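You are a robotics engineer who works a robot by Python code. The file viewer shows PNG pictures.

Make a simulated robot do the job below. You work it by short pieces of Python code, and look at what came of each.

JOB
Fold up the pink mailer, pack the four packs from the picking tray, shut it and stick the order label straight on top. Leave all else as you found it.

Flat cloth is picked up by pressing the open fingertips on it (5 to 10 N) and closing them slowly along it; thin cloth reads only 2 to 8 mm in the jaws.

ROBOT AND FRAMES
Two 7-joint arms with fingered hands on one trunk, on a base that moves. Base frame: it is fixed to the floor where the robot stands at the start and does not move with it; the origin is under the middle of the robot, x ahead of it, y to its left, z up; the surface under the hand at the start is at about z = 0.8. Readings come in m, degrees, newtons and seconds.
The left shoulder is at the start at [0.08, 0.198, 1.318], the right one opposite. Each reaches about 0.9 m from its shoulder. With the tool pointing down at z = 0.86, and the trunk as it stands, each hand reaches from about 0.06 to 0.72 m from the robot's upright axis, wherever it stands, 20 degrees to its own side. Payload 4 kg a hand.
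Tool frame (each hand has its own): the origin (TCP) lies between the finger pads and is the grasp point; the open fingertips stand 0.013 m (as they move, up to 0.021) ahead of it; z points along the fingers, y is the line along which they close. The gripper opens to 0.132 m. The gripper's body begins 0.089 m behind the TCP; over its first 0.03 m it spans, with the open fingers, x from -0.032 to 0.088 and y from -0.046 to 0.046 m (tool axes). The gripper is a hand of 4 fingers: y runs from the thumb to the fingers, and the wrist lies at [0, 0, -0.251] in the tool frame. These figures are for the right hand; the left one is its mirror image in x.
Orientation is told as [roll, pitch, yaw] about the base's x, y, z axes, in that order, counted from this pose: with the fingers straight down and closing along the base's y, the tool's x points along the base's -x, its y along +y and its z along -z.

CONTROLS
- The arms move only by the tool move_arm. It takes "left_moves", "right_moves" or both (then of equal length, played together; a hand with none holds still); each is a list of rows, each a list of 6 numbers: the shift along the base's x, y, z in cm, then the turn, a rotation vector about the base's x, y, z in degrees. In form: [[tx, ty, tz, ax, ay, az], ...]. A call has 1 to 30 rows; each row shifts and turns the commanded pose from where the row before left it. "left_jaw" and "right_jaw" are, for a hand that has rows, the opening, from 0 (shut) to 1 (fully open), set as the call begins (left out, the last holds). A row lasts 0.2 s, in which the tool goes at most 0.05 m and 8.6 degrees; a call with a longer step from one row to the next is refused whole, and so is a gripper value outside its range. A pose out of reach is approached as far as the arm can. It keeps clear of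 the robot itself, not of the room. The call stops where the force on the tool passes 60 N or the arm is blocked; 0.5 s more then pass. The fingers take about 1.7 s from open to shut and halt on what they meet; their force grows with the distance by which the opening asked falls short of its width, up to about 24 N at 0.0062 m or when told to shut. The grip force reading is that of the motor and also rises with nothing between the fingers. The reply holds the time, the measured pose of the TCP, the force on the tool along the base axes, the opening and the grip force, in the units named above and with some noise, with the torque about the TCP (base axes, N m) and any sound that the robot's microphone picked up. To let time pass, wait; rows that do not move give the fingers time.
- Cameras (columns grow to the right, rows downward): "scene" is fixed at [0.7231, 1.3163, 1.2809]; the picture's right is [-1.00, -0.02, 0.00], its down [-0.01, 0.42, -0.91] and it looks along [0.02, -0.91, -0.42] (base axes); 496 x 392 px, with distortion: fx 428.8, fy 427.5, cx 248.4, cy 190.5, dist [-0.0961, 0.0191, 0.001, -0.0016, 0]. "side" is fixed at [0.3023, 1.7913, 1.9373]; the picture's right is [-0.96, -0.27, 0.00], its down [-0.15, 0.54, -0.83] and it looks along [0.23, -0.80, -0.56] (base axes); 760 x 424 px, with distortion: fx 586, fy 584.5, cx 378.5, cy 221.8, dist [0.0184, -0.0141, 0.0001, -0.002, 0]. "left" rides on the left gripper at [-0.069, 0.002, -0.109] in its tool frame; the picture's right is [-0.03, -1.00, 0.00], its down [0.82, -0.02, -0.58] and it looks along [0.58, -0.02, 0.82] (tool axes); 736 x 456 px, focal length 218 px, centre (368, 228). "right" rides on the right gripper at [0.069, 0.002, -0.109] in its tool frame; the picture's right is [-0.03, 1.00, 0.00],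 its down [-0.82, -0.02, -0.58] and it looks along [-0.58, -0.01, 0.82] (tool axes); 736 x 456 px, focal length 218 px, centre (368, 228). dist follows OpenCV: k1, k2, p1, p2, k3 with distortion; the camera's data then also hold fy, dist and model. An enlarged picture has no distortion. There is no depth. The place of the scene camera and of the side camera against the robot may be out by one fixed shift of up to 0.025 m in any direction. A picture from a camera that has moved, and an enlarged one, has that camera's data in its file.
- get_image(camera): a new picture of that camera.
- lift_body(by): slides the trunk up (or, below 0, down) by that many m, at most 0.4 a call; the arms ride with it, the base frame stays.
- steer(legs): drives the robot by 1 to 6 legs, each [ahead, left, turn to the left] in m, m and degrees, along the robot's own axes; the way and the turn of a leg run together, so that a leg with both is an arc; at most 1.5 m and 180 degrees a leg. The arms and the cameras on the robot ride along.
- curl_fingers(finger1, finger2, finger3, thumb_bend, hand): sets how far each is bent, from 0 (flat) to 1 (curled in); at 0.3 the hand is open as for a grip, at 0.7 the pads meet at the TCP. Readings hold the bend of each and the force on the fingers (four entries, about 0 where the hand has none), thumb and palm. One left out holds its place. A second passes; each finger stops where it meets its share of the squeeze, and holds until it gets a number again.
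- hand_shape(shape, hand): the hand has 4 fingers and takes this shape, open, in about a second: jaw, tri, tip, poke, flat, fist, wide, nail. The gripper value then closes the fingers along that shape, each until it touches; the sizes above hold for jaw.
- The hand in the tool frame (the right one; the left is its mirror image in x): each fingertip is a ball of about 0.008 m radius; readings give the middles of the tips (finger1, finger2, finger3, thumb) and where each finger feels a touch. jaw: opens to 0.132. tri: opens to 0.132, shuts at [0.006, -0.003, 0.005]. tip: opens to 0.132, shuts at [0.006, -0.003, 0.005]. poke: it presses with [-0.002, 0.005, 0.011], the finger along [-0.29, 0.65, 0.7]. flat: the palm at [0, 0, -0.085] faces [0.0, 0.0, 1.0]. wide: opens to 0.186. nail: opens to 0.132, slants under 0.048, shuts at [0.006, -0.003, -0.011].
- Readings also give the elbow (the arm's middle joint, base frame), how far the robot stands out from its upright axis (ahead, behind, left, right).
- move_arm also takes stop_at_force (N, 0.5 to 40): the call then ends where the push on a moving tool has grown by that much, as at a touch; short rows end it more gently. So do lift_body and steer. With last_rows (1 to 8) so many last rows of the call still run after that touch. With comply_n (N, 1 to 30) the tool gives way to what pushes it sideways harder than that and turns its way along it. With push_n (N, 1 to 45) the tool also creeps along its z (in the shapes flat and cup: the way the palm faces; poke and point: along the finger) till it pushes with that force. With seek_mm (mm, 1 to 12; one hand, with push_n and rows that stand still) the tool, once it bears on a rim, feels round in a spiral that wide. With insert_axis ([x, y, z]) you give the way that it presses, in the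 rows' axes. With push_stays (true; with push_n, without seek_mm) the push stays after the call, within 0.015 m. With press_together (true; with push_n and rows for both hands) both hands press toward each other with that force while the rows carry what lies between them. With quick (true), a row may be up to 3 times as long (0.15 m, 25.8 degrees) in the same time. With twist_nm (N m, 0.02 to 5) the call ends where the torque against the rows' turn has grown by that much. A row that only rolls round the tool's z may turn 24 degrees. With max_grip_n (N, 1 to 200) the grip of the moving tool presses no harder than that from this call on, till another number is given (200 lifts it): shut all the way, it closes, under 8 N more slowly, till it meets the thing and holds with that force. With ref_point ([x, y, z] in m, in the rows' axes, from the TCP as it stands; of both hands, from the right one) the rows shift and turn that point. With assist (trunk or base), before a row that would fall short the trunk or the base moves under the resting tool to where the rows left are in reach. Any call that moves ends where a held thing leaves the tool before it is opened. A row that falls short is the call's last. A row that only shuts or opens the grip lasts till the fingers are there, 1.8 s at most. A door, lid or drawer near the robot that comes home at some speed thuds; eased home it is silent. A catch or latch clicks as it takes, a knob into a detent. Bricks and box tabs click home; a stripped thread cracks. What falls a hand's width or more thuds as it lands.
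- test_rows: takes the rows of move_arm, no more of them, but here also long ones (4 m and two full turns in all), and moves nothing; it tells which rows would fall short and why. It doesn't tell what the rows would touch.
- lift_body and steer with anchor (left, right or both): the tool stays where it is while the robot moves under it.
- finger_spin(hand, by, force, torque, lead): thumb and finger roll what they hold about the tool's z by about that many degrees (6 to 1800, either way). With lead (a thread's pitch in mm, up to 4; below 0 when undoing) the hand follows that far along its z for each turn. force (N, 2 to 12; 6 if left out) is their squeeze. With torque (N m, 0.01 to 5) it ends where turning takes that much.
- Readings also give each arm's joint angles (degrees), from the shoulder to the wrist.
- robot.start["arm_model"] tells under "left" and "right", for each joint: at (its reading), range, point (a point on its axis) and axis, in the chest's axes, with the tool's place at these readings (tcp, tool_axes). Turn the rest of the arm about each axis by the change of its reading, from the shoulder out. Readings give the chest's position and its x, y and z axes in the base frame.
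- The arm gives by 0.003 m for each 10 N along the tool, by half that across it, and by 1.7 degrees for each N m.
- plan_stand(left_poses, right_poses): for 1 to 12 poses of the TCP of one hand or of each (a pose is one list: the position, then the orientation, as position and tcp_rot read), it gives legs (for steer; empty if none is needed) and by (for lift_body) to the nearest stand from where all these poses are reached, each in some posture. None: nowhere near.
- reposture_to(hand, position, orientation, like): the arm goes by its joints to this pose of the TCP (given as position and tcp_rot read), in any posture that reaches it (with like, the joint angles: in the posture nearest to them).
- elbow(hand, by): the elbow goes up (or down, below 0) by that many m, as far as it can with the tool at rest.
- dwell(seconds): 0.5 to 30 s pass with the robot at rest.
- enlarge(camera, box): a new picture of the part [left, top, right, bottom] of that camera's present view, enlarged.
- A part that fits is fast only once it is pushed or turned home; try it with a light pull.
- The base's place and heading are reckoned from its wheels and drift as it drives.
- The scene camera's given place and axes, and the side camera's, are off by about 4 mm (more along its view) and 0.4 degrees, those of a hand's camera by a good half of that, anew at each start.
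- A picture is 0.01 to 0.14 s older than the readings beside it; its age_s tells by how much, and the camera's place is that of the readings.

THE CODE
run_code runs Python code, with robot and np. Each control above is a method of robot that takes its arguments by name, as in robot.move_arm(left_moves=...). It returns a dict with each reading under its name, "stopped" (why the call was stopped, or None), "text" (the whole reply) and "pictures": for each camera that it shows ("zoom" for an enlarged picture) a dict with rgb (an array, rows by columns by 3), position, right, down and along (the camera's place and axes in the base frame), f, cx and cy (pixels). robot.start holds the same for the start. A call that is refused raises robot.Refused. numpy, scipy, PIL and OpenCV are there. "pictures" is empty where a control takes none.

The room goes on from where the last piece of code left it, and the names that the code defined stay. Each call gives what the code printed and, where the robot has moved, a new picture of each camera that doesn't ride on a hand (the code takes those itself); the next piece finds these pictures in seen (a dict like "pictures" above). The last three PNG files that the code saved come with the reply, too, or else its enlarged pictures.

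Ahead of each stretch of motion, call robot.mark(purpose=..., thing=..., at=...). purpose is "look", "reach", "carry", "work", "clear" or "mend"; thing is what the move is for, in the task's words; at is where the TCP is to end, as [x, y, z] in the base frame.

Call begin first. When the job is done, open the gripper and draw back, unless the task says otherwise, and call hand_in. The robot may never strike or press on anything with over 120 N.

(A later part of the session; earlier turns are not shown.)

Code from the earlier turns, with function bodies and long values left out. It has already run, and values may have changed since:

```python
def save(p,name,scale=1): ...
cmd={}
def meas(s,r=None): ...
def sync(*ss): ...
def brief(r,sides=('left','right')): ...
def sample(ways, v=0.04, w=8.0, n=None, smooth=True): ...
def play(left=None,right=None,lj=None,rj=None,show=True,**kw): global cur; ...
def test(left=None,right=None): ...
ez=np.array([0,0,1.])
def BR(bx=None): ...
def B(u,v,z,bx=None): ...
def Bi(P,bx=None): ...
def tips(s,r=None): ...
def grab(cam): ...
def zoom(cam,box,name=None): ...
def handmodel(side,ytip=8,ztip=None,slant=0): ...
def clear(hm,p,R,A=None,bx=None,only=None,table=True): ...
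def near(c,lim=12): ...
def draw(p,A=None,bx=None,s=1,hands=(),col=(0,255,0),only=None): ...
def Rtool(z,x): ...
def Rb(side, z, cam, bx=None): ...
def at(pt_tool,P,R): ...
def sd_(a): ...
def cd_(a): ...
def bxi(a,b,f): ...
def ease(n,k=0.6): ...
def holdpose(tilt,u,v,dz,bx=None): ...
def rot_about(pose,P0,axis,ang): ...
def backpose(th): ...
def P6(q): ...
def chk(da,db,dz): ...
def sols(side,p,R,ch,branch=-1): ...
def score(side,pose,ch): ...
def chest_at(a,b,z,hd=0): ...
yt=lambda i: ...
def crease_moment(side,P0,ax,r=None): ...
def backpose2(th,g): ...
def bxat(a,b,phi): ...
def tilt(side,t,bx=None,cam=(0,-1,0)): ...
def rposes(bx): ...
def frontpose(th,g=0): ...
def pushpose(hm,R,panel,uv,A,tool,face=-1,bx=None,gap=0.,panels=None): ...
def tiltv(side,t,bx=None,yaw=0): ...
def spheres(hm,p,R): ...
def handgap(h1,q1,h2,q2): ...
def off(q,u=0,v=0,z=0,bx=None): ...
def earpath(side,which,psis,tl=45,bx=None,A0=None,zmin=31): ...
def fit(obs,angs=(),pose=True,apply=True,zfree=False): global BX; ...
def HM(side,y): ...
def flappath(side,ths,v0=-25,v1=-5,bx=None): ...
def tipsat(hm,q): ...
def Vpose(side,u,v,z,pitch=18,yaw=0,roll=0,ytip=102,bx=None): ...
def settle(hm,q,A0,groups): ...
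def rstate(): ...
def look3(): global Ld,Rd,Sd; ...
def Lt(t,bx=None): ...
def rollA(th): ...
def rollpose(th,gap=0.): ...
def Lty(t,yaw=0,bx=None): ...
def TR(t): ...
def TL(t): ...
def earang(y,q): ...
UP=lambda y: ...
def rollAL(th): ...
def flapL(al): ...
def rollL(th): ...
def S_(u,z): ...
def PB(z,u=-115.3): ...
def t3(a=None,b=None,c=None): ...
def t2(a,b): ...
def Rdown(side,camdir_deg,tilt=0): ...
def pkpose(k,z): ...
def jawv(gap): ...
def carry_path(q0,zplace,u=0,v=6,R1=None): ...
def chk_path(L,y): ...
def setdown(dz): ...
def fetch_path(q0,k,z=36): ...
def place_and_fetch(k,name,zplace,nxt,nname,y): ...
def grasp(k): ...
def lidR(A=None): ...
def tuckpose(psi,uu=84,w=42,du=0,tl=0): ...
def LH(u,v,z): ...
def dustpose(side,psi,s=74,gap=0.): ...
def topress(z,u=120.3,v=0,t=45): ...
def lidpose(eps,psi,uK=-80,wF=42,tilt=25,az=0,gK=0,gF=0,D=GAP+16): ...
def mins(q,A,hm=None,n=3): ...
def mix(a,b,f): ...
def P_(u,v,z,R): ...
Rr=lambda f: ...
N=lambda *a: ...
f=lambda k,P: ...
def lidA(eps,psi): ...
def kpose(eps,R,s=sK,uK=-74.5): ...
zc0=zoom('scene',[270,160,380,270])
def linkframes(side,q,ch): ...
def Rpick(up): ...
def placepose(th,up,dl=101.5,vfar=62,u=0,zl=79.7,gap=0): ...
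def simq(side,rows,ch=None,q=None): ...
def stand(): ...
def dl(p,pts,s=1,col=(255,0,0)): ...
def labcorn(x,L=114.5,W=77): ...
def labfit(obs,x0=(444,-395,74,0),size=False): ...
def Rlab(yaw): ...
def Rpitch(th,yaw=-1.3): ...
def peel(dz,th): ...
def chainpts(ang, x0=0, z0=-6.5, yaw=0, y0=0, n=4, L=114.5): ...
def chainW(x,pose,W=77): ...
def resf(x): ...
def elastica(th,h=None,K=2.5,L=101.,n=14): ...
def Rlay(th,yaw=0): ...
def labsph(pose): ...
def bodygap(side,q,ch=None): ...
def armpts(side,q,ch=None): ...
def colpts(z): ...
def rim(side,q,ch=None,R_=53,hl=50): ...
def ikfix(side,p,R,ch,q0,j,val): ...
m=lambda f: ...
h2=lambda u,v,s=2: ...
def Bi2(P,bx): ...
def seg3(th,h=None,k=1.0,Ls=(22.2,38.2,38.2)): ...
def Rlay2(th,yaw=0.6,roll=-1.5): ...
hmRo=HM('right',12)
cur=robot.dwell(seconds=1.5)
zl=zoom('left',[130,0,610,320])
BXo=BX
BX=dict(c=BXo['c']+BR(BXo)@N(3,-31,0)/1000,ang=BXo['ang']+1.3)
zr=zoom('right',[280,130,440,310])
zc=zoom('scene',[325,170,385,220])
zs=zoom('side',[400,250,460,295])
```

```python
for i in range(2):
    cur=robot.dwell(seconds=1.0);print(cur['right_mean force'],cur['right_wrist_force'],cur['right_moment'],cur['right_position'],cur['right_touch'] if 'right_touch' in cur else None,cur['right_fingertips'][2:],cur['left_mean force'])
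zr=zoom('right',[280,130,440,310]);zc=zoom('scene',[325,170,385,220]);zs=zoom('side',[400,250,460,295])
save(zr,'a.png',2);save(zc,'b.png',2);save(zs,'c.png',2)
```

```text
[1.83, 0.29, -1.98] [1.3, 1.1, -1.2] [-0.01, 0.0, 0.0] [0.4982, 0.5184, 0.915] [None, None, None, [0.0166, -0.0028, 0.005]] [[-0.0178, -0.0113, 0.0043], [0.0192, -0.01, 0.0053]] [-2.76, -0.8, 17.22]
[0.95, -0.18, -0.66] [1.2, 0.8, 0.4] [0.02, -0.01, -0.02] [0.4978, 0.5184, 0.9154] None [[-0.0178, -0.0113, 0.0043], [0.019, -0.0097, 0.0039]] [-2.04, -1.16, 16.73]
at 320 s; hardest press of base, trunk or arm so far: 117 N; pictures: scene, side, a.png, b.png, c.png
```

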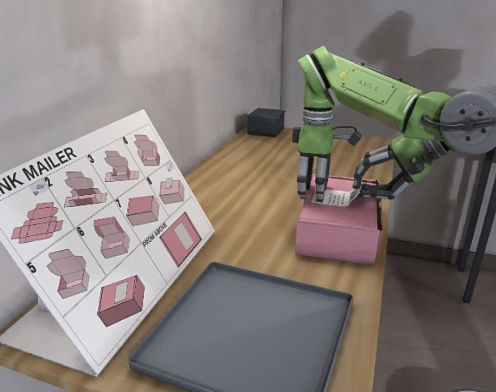

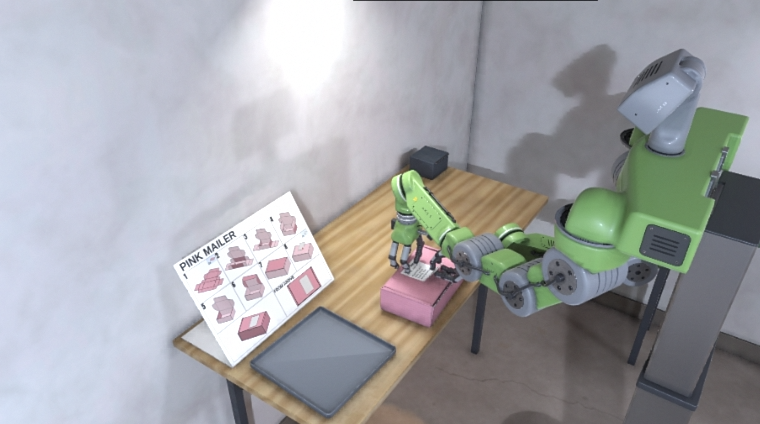

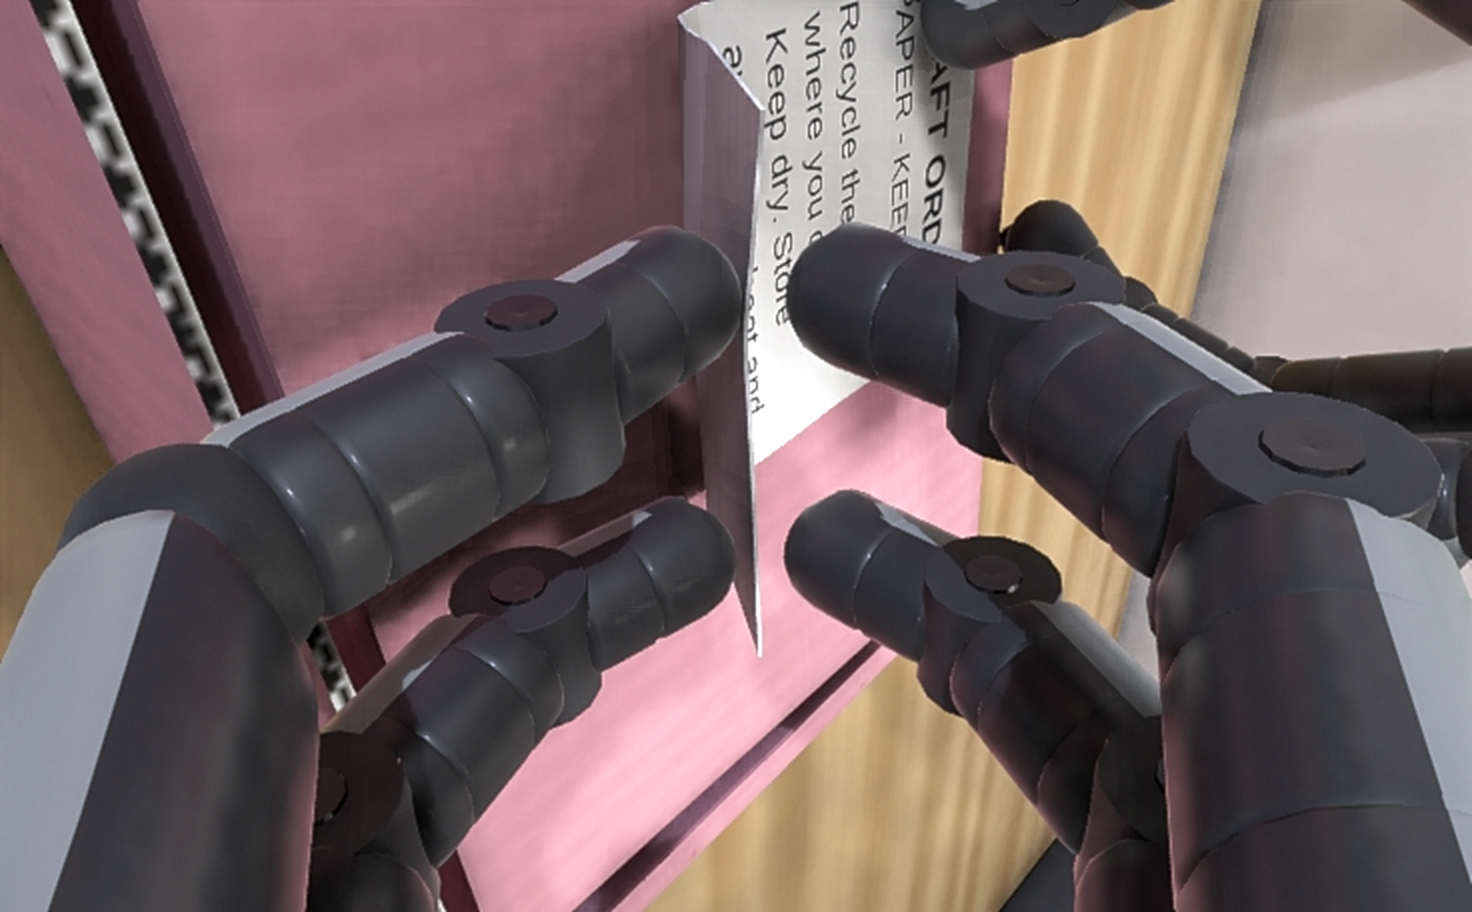

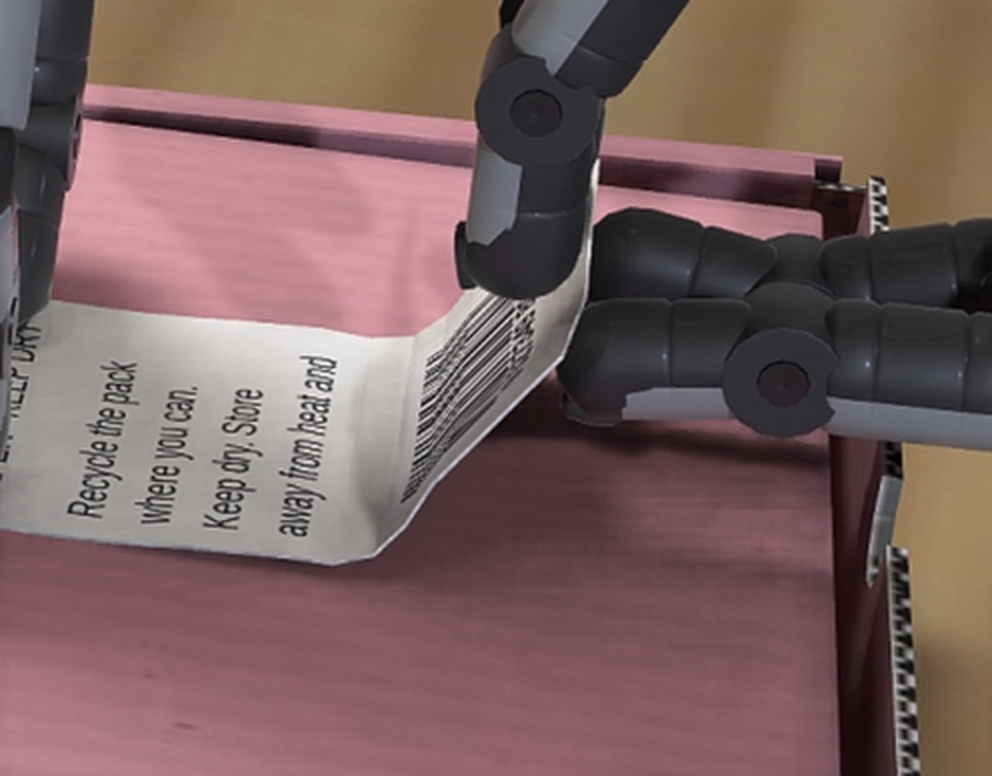

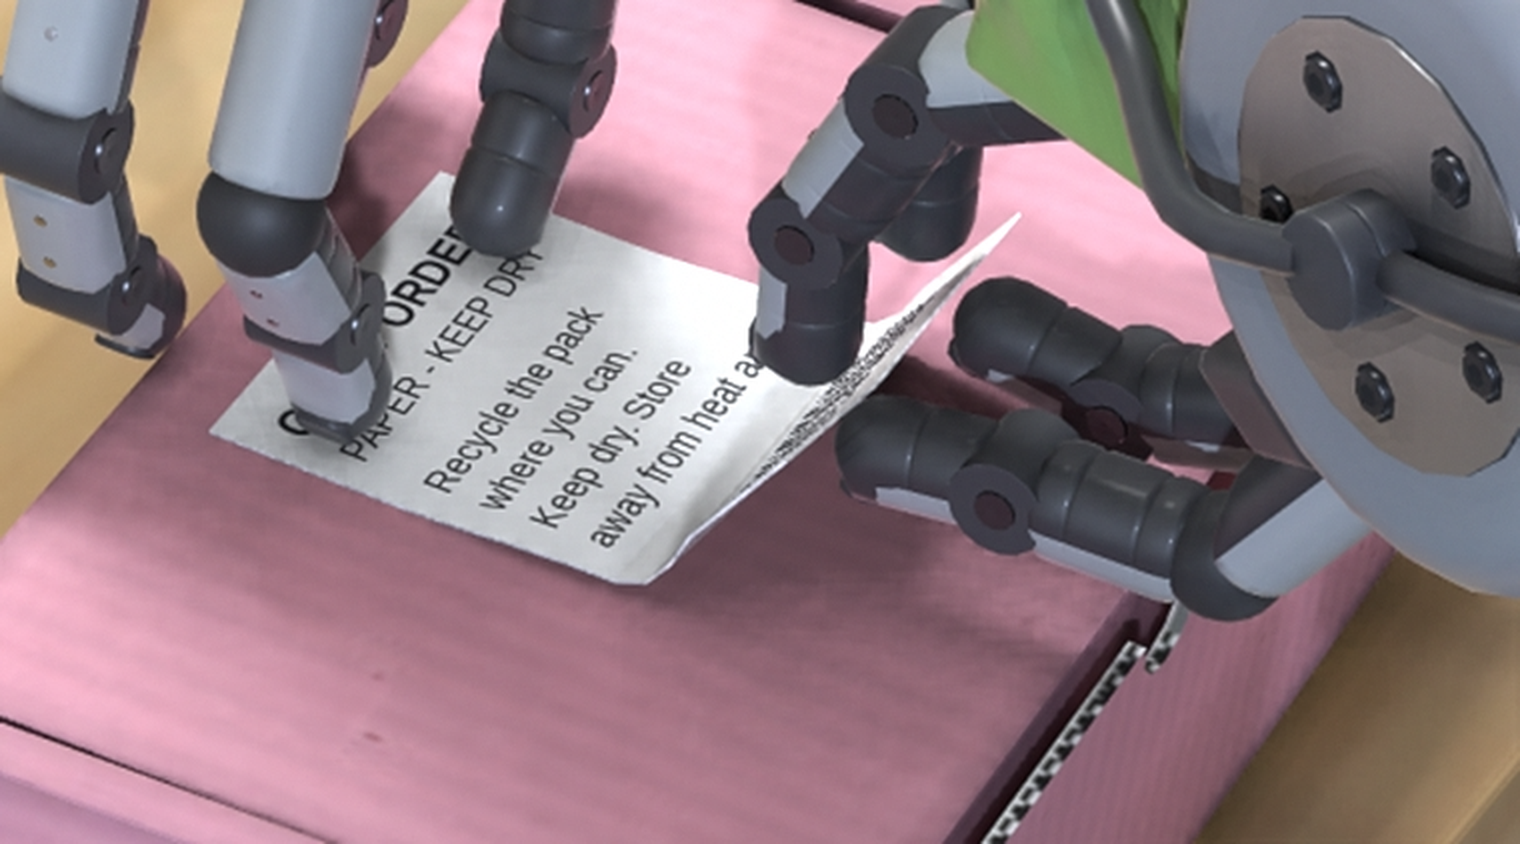

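```python
obsF=[(zs0:=zoom('side',[370,235,480,330]),N(*h2(371,468)),'oL',(-197.5,77,-1)),(zs0,N(*h2(838,636)),'front',(-117,-153,0)),(zc0:=zoom('scene',[284,160,394,275]),N(*h2(316,95)),'back',(117,153,-1)),(zc0,N(*h2(766,146)),'front',(117,-153,0)),(zc0,N(*h2(783,472)),'front',(-117,-153,0))]
obsL=[(zl,N(*h2(253,637)),'back',(117,153,-0.5)),(zl,N(*h2(1203,630)),'back',(-117,153,-0.5))]
bxF,_=fit(obsF,apply=False);bxL,_=fit(obsL,apply=False)
BX=dict(c=(bxL['c']+bxF['c'])/2,ang=(bxL['ang']+bxF['ang'])/2)
sync('right');rp=cmd['right'];q1=off(rp,v=-9,z=-4)
print(np.round([Bi(t) for t in tips('right')],1),near(clear(hmRo,*q1),20),near(clear(hmRo,*off(rp,v=-18,z=-7)),20))
robot.mark(purpose='mend',thing='order label (ease the fingertips off its glue)',at=[float(x) for x in q1[0]])
play(right=sample([rp,q1],n=16),stop_at_force=6)
zr=zoom('right',[280,130,440,310]);zc=zoom('scene',[325,170,385,220]);zs=zoom('side',[400,250,460,295])
save(zr,'a.png',2);save(zc,'b.png',2);save(zs,'c.png',2)
```

```text
box [106.7 263.8] phi -3.7 moved [4.8 3.2] -0.1 deg  {} res [ 1.1 -0.   0.1  0.3 -2.1  1.6  1.4  0.1 -1.3 -0.5]
box [106.6 266.9] phi -4.3 moved [1.6 3.3] 0.6 deg  {} res [ 1.5 -0.5 -1.5 -0.5]
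[[-16.9 -26.  121.3]
 [ 19.4 -27.8 121.1]
 [ 18.5 -42.2 104.4]
 [-18.3 -40.1 106. ]] {'lid': (13.8, 'f3T'), 'front': (18.1, 'f3m'), 'tuck': (19.1, 'f3d')} {'lid': (10.9, 'f3T'), 'tuck': (14.3, 'f3d'), 'front': (14.5, 'f3d')}
t=323.9 stopped=None
 right p=[0.4886, 0.5211, 0.9101] rot=[49.9, 0.2, -105.5] F=[-0.5, 0.1, 0.1] M=[-0.02, -0.02, 0.02] gap=0.009 fingerF=[0.0, 0.1, 0.1, 0.0, 0.0, 0.0] q=[-30, -58, 80, 81, -5, -69, 50]
  left_touch: [[-0.0132, 0.0231, 0.0147], [0.0152, 0.0244, 0.0153], None, [-0.0136, -0.0263, 0.0134]]
  right joints allow a turn about the tool's z of: [120.0, -220.0]
  hardest press of base, trunk or arm so far: 117 N
  stops so far: 2
  err right [-0.4  0.6 -1.3] mm 0.2 deg
at 324 s; hardest press of base, trunk or arm so far: 117 N; pictures: scene, side, a.png, b.png, c.png
```

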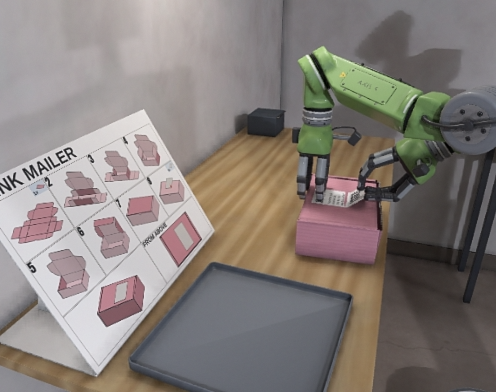

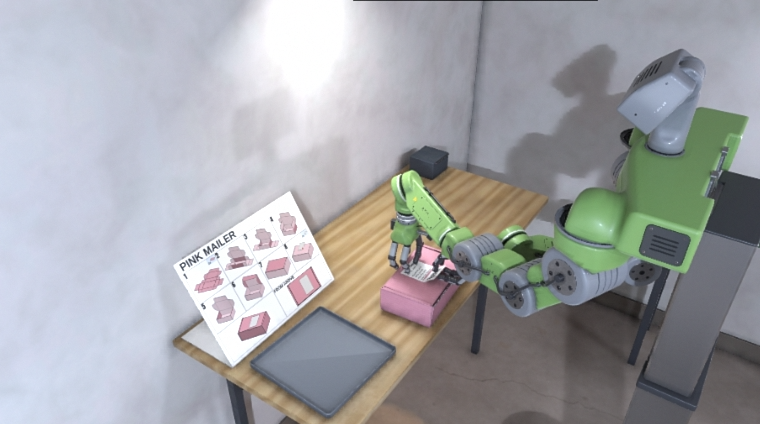

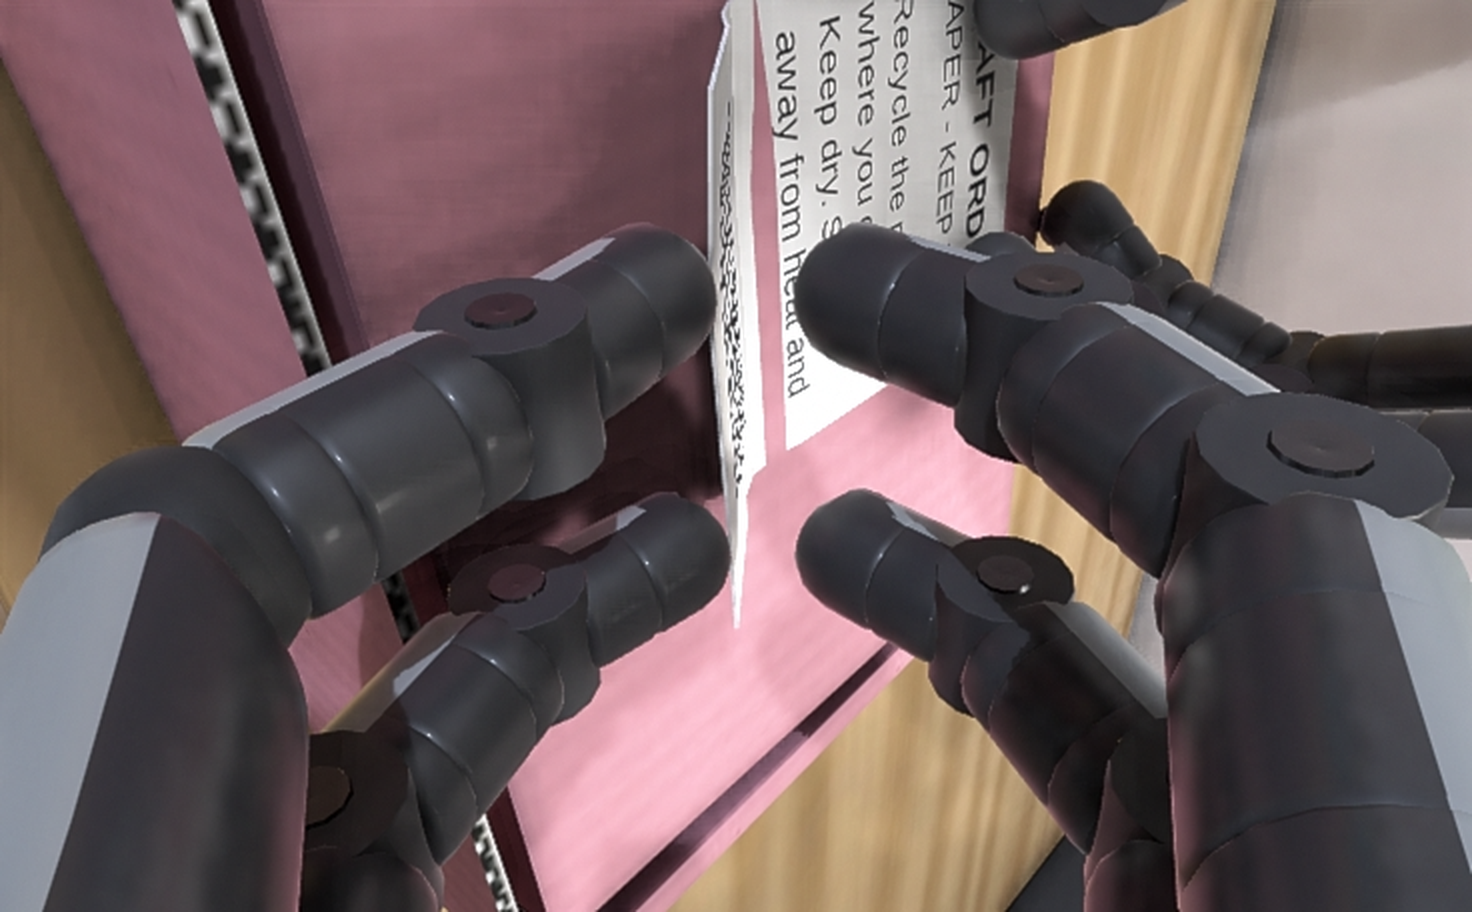

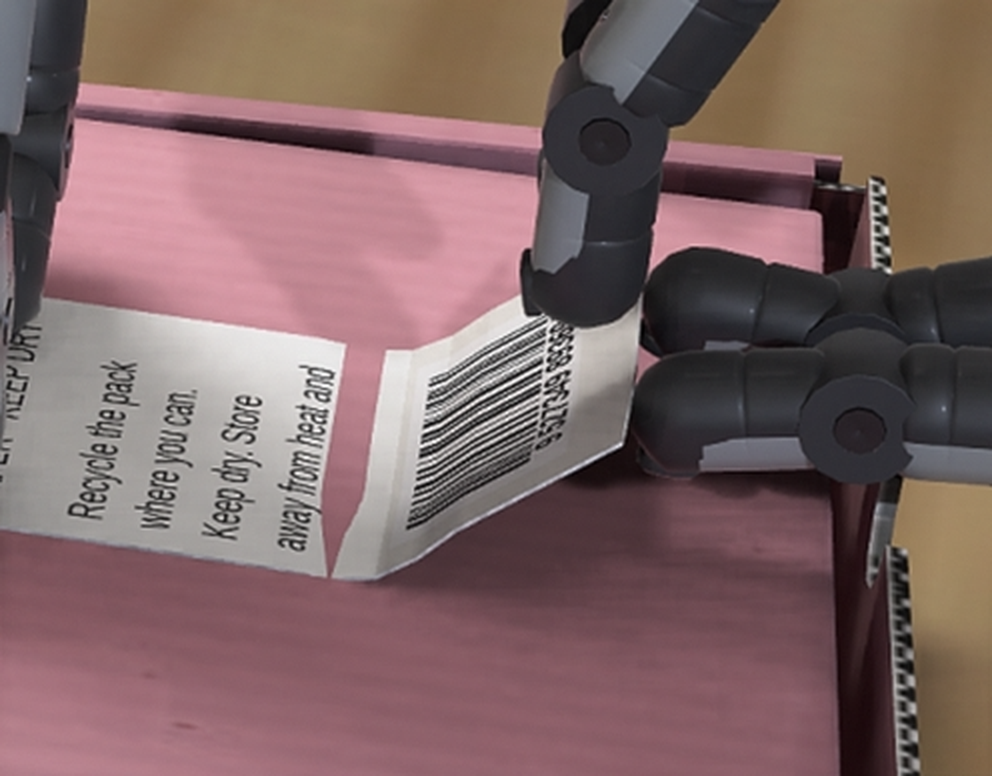

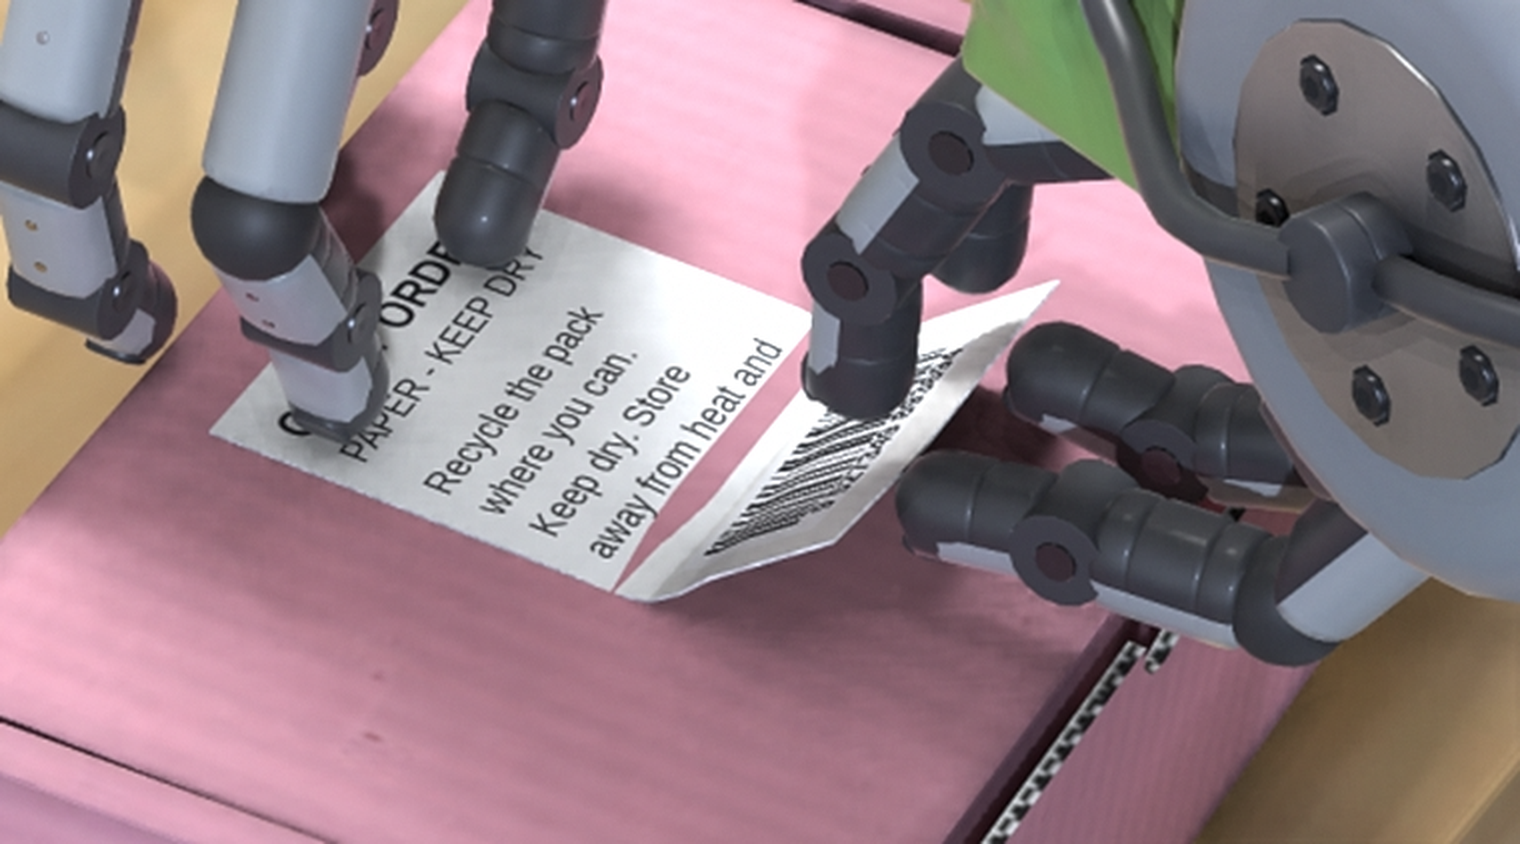

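```python
rp=cmd['right'];q1=off(rp,v=-14,z=0)
print([rim('right',q) for q,e in simq('right',sample([rp,q1],n=2))])
robot.mark(purpose='mend',thing='order label (ease the fingertips off its glue)',at=[float(x) for x in q1[0]])
play(right=sample([rp,q1],n=14),stop_at_force=5)
zr=zoom('right',[280,90,460,310]);zc=zoom('scene',[325,170,385,220]);zs=zoom('side',[400,250,460,295])
save(zr,'a.png',2);save(zc,'b.png',2);save(zs,'c.png',2)
```

```text
[90, 92]
t=327.2 stopped=None
 right p=[0.4746, 0.5252, 0.9098] rot=[49.9, 0.2, -105.5] F=[0.5, 0.3, 0.6] M=[-0.01, 0.01, -0.01] gap=0.009 fingerF=[0.1, 0.1, 0.1, 0.1, 0.0, 0.0] q=[-31, -60, 78, 85, -6, -70, 52]
  left_touch: [[-0.0144, 0.0228, 0.0139], [0.0142, 0.0235, 0.014], None, [-0.0137, -0.026, 0.0137]]
  right joints allow a turn about the tool's z of: [120.0, -220.0]
  hardest press of base, trunk or arm so far: 117 N
  stops so far: 2
  err right [-0.8  1.5 -1.6] mm 0.2 deg
at 327 s; hardest press of base, trunk or arm so far: 117 N; pictures: scene, side, a.png, b.png, c.png
```

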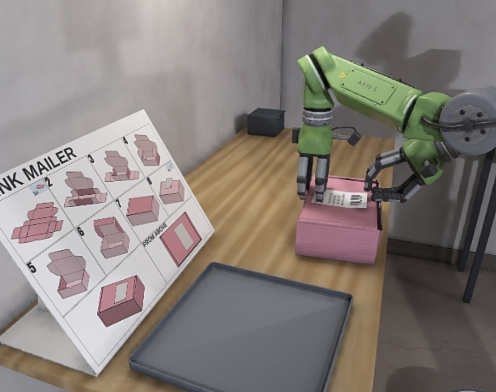

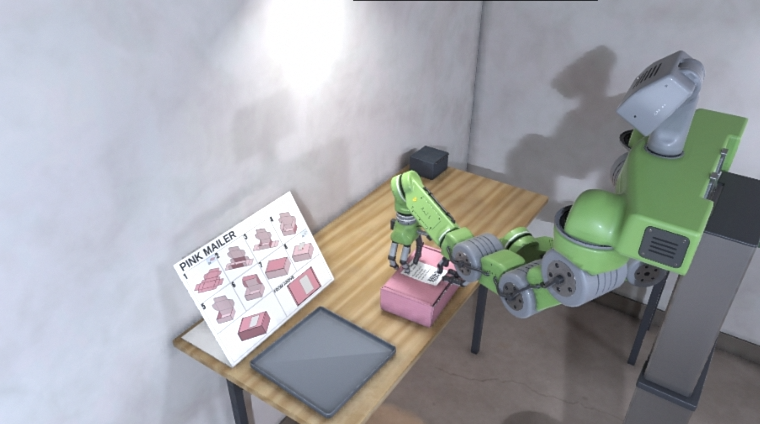

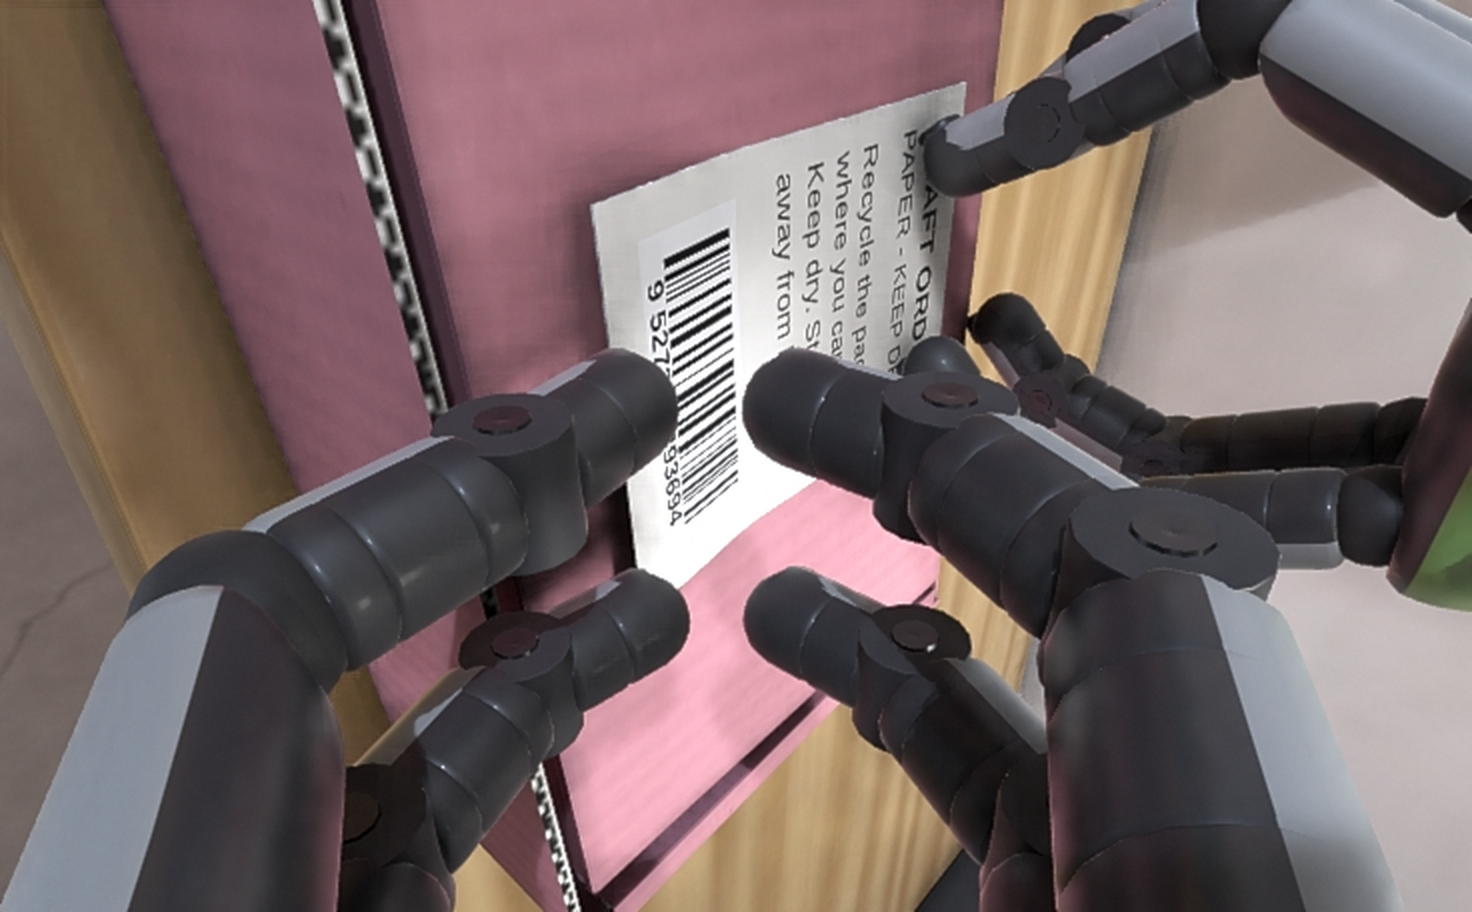

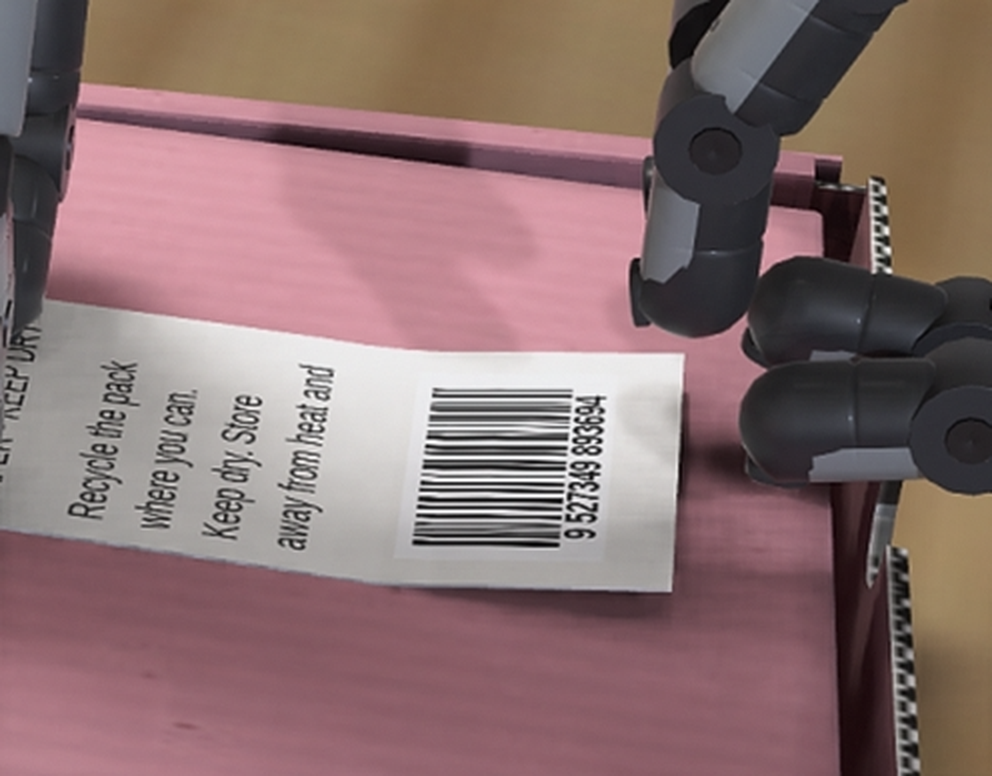

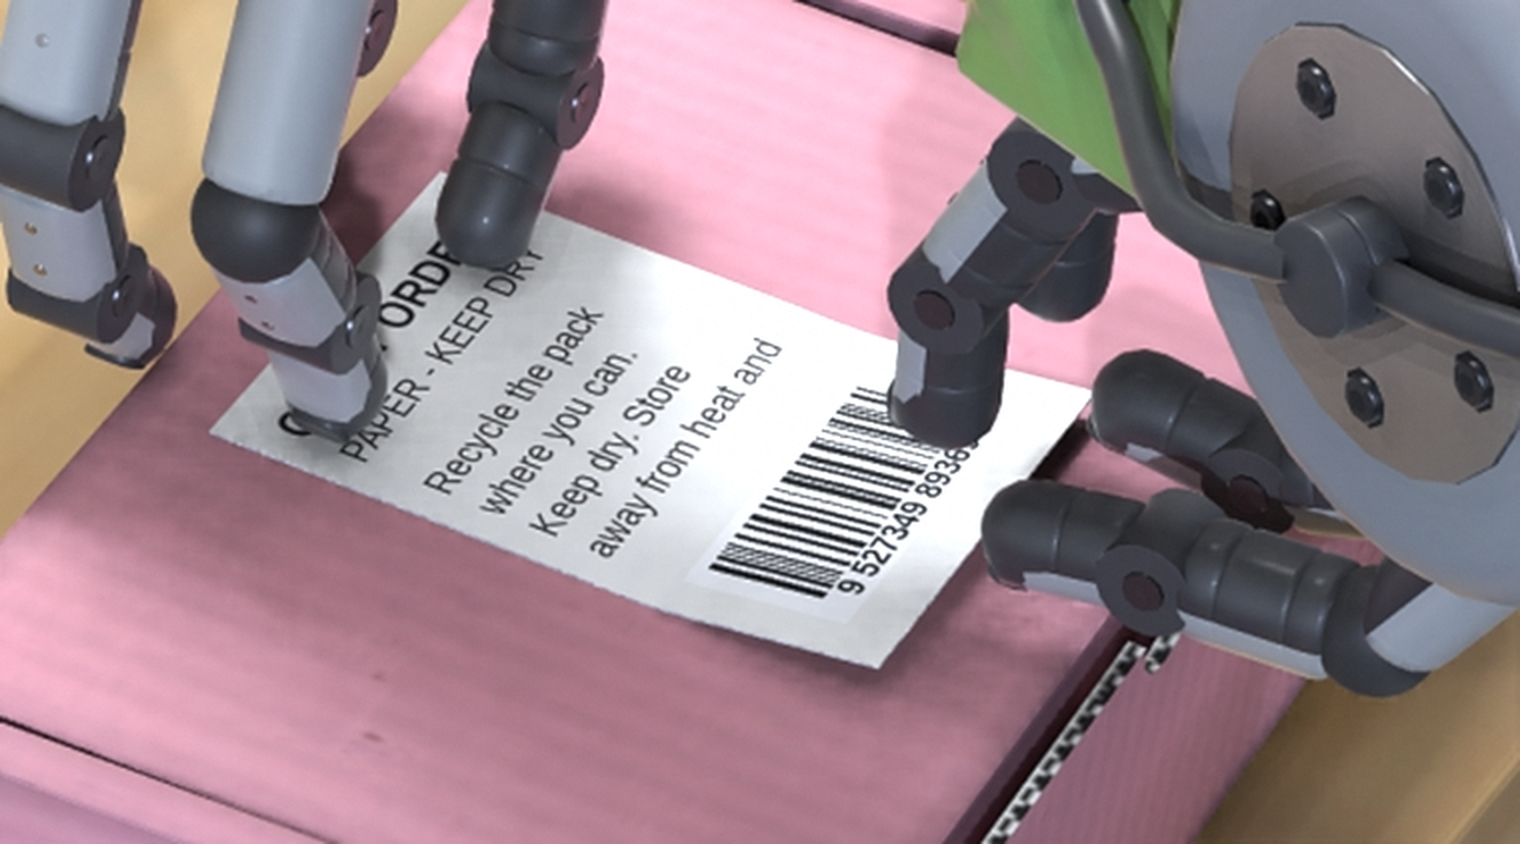

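```python
sync('right');rp=cmd['right'];lm=meas('left');pb=Bi(rp[0]);print(np.round(pb),np.round(Bi(lm[0])))
Rfront=Rb('left',(0,0,-1),(0,-1,0))
Wr=[rp,(B(45,pb[1]-4,pb[2]+10),Rlay(41,-9),0.025),(B(125,-40,138),Rlay(43,-24),0.03),(B(215,-22,150),Rlay(45,-40),0.03)]
Rrows=sample(Wr,w=6)
sr=simq('right',Rrows);ql=N(*cur['left_joint angles'])
def lpress(v,z,u=0): return at([0,0,5],B(u,v,z),Rfront)
l5=lpress(-16,88)
ql5=simq('left',sample([lm,off(l5,z=15),l5],n=6))[-1][0]
for rq,(q,e) in zip(Rrows,sr):
    c=clear(hmRo,*rq);k=min(c,key=lambda k:c[k][0])
    aa=np.linalg.norm(armpts('right',q)[:,None]-armpts('left',ql),axis=-1).min()*1000
    print(np.round(Bi(rq[0])),np.round(q).astype(int),'col',rim('right',q),k,c[k][:2],handgap(HM('left',24),lm,hmRo,rq),'arms %.0f'%aa)
print('second press',handgap(HM('left',24),l5,hmRo,Rrows[-1]),np.linalg.norm(armpts('right',sr[-1][0])[:,None]-armpts('left',ql5),axis=-1).min()*1000,np.round(ql5),rim('left',ql5))
r=test(right=Rrows)
```

```text
[ -0. -62. 110.] [-2. 65. 93.]
[ 23. -67. 115.] [-29 -62  79  87  -6 -72  53] col 88 lid (17.7, 'f3T') (46, 'cam', 'f1p') arms 160
[ 47. -65. 121.] [-26 -63  80  88  -5 -74  54] col 83 lid (23.0, 'thT') (47, 'cam', 'f1p') arms 167
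[ 73. -57. 127.] [-22 -61  82  86  -4 -77  56] col 76 lid (29.2, 'thT') (52, 'cam', 'f1p') arms 171
[101. -47. 133.] [-19 -58  83  83  -3 -80  58] col 69 sR (32.7, 'f3T') (61, 'cam', 'cam') arms 175
[129. -39. 139.] [-15 -56  85  80  -3 -83  59] col 61 sR (38.1, 'thT') (48, 'cam', 'cam') arms 182
[158. -33. 143.] [-12 -53  86  77  -2 -86  61] col 53 sR (46.2, 'thT') (48, 'cam', 'cam') arms 188
[186. -27. 147.] [ -8 -49  87  73  -2 -88  63] col 45 sR (57.9, 'thp') (59, 'cam', 'cam') arms 195
[215. -22. 150.] [ -5 -45  87  69  -1 -90  65] col 36 sR (71.8, 'thp') (80, 'palm', 'cam') arms 202
second press (43, 'palm', 'cam') 163.42850607761915 [ -30.   18.   48.   45.   56. -143.    0.] 131
every row is in reach
right fingertips at the last pose, as now bent (base frame): [[0.486, 0.306, 0.956], [0.457, 0.285, 0.956], [0.447, 0.299, 0.939], [0.476, 0.321, 0.939]]
at 327 s; hardest press of base, trunk or arm so far: 117 N; pictures: scene, side
```

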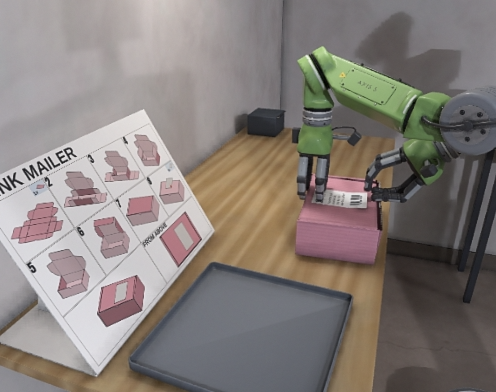

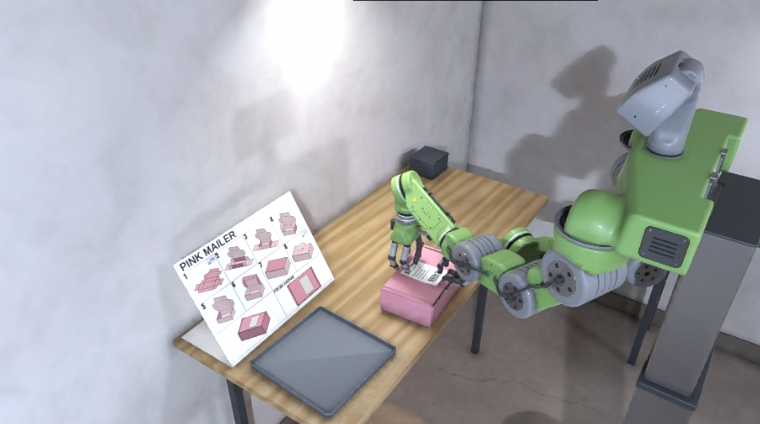

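```python
Wr=[rp,(B(45,pb[1]-2,pb[2]+10),Rlay(41,-10),0.025),(B(130,-38,138),Rlay(43,-28),0.03),(B(220,-28,150),Rlay(45,-48),0.03)]
Rrows=sample(Wr,w=6)
lp=cmd['left'];lup=(lm[0]+ez*0.018,Rfront);lh=lpress(-16,104)
Lrows=sample([lp,lup],n=4)+[lup]*(len(Rrows)-5)+sample([lup,off(lpress(10,106),z=0),lh],n=4)
Rr2=Rrows+[Rrows[-1]]*(len(Lrows)-len(Rrows))
sr=simq('right',Rr2);sl=simq('left',Lrows);ok=True
for rq,l,(q,e),(q2,e2) in zip(Rr2,Lrows,sr,sl):
    hg=handgap(HM('left',24),l,hmRo,rq);aa=np.linalg.norm(armpts('right',q)[:,None]-armpts('left',q2),axis=-1).min()*1000
    print(np.round(Bi(rq[0])),np.round(Bi(l[0])),int(q[1]),rim('right',q),hg,round(aa))
    if hg[0]<25 or rim('right',q)<45 or aa<135: ok=False
print(ok)
if ok:
    robot.mark(purpose='reach',thing='order label (its near half)',at=[float(x) for x in lpress(-16,88)[0]])
    play(left=Lrows,right=Rr2)
    print('col',rim('right',N(*cur['right_joint angles'])),np.round([Bi(t) for t in tips('left')],1))
    LT=[B(38,61.2,79.6),B(-38,61.2,79.6),B(-38,-53.3,78.2),B(38,-53.3,78.2)]
    zc=zoom('scene',[294,160,394,240]);zs=zoom('side',[375,235,480,310]);pl=grab('left')
    save(dl(pl,LT,2),'a.png');save(dl(zc,LT,2),'b.png');save(dl(zs,LT,2),'c.png')
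```

```text
[ 21. -65. 115.] [-3. 63. 90.] -61 89 (41, 'cam', 'f1p') 156
[ 44. -64. 120.] [-3. 64. 97.] -61 84 (45, 'cam', 'f1p') 164
[ 69. -57. 126.] [ -3.  64. 104.] -60 79 (52, 'cam', 'f1p') 167
[ 95. -48. 131.] [ -2.  65. 111.] -57 73 (62, 'cam', 'cam') 169
[121. -40. 137.] [ -2.  65. 111.] -54 66 (44, 'cam', 'cam') 171
[147. -35. 141.] [ -2.  65. 111.] -51 60 (36, 'cam', 'cam') 173
[171. -31. 144.] [ -2.  65. 111.] -48 54 (41, 'cam', 'cam') 175
[196. -29. 147.] [ -2.  65. 111.] -45 48 (56, 'cam', 'cam') 179
[220. -28. 150.] [ -1.  45. 111.] -42 42 (61, 'palm', 'cam') 175
[220. -28. 150.] [ -0.  25. 111.] -42 42 (51, 'palm', 'cam') 166
[220. -28. 150.] [  0.   4. 111.] -42 42 (46, 'palm', 'cam') 156
[220. -28. 150.] [ -0. -16. 109.] -42 42 (46, 'palm', 'cam') 147
False
at 327 s; hardest press of base, trunk or arm so far: 117 N; pictures: none, as the robot has not moved
```

```python
Wr[-1]=(B(207,-26,150),Rlay(45,-47),0.03)
Rrows=sample(Wr,w=6)
Lrows=sample([lp,lup],n=4)+[lup]*(len(Rrows)-5)+sample([lup,off(lpress(10,106),z=0),lh],n=4)
Rr2=Rrows+[Rrows[-1]]*(len(Lrows)-len(Rrows))
sr=simq('right',Rr2);sl=simq('left',Lrows);ok=True
for rq,l,(q,e),(q2,e2) in zip(Rr2,Lrows,sr,sl):
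    hg=handgap(HM('left',24),l,hmRo,rq);aa=np.linalg.norm(armpts('right',q)[:,None]-armpts('left',q2),axis=-1).min()*1000
    print(rim('right',q),hg,round(aa),end=' | ')
    if hg[0]<25 or rim('right',q)<45 or aa<135: ok=False
l5=lpress(-16,84);q5=simq('left',[l5],q=sl[-1][0])[0][0];print(handgap(HM('left',24),l5,hmRo,Rr2[-1]),np.linalg.norm(armpts('right',sr[-1][0])[:,None]-armpts('left',q5),axis=-1).min()*1000)
print(ok)
if ok:
    robot.mark(purpose='reach',thing='order label (its near half)',at=[float(x) for x in lpress(-16,88)[0]])
    play(left=Lrows,right=Rr2)
    print('col',rim('right',N(*cur['right_joint angles'])),np.round([Bi(t) for t in tips('left')],1))
    LT=[B(38,61.2,79.6),B(-38,61.2,79.6),B(-38,-53.3,78.2),B(38,-53.3,78.2)]
    zc=zoom('scene',[294,160,394,240]);zs=zoom('side',[375,235,480,310]);pl=grab('left')
    save(dl(pl,LT,2),'a.png');save(dl(zc,LT,2),'b.png');save(dl(zs,LT,2),'c.png')
```

```text
89 (41, 'cam', 'f1p') 156 | 85 (45, 'cam', 'f1p') 164 | 80 (52, 'cam', 'f1p') 167 | 73 (63, 'cam', 'cam') 170 | 67 (45, 'cam', 'cam') 171 | 61 (36, 'cam', 'cam') 172 | 56 (37, 'cam', 'cam') 172 | 51 (48, 'cam', 'cam') 173 | 47 (50, 'palm', 'cam') 166 | 47 (39, 'palm', 'cam') 157 | 47 (33, 'palm', 'cam') 147 | 47 (33, 'palm', 'cam') 138 | (36, 'palm', 'cam') 138.03878960667348
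True
t=330.4 stopped=None
 left p=[0.5209, 0.5114, 0.9087] rot=[-0.1, -0.4, 166.5] F=[0.0, 0.0, 1.0] M=[-0.01, 0.02, 0.04] gap=0.034 fingerF=[0.0, 0.0, 0.0, 0.1, 0.0, 0.0] q=[-30, 17, 55, 39, 57, -144, 1]
 right p=[0.4614, 0.3132, 0.9503] rot=[45.1, 0.0, -150.5] F=[1.2, 0.0, -0.8] M=[0.01, -0.01, -0.01] gap=0.009 fingerF=[0.0, 0.0, 0.0, 0.0, 0.1, 0.0] q=[-9, -41, 84, 70, -3, -100, 77]
  left joints allow a turn about the tool's z of: [190.0, -180.0]
  right joints allow a turn about the tool's z of: [90.0, -250.0]
  hardest press of base, trunk or arm so far: 117 N
  stops so far: 2
  err left [ 1.9 -2.9  0.2] mm 0.5 deg
  err right [-0.2 -1.9  0.8] mm 0.2 deg
col 47 [[ 27.1 -31.5 104.2]
 [ 27.    4.5 103.6]
 [-22.7   4.6 103.4]
 [-23.3 -31.6 103.8]]
at 330 s; hardest press of base, trunk or arm so far: 117 N; pictures: scene, side, a.png, b.png, c.png
```

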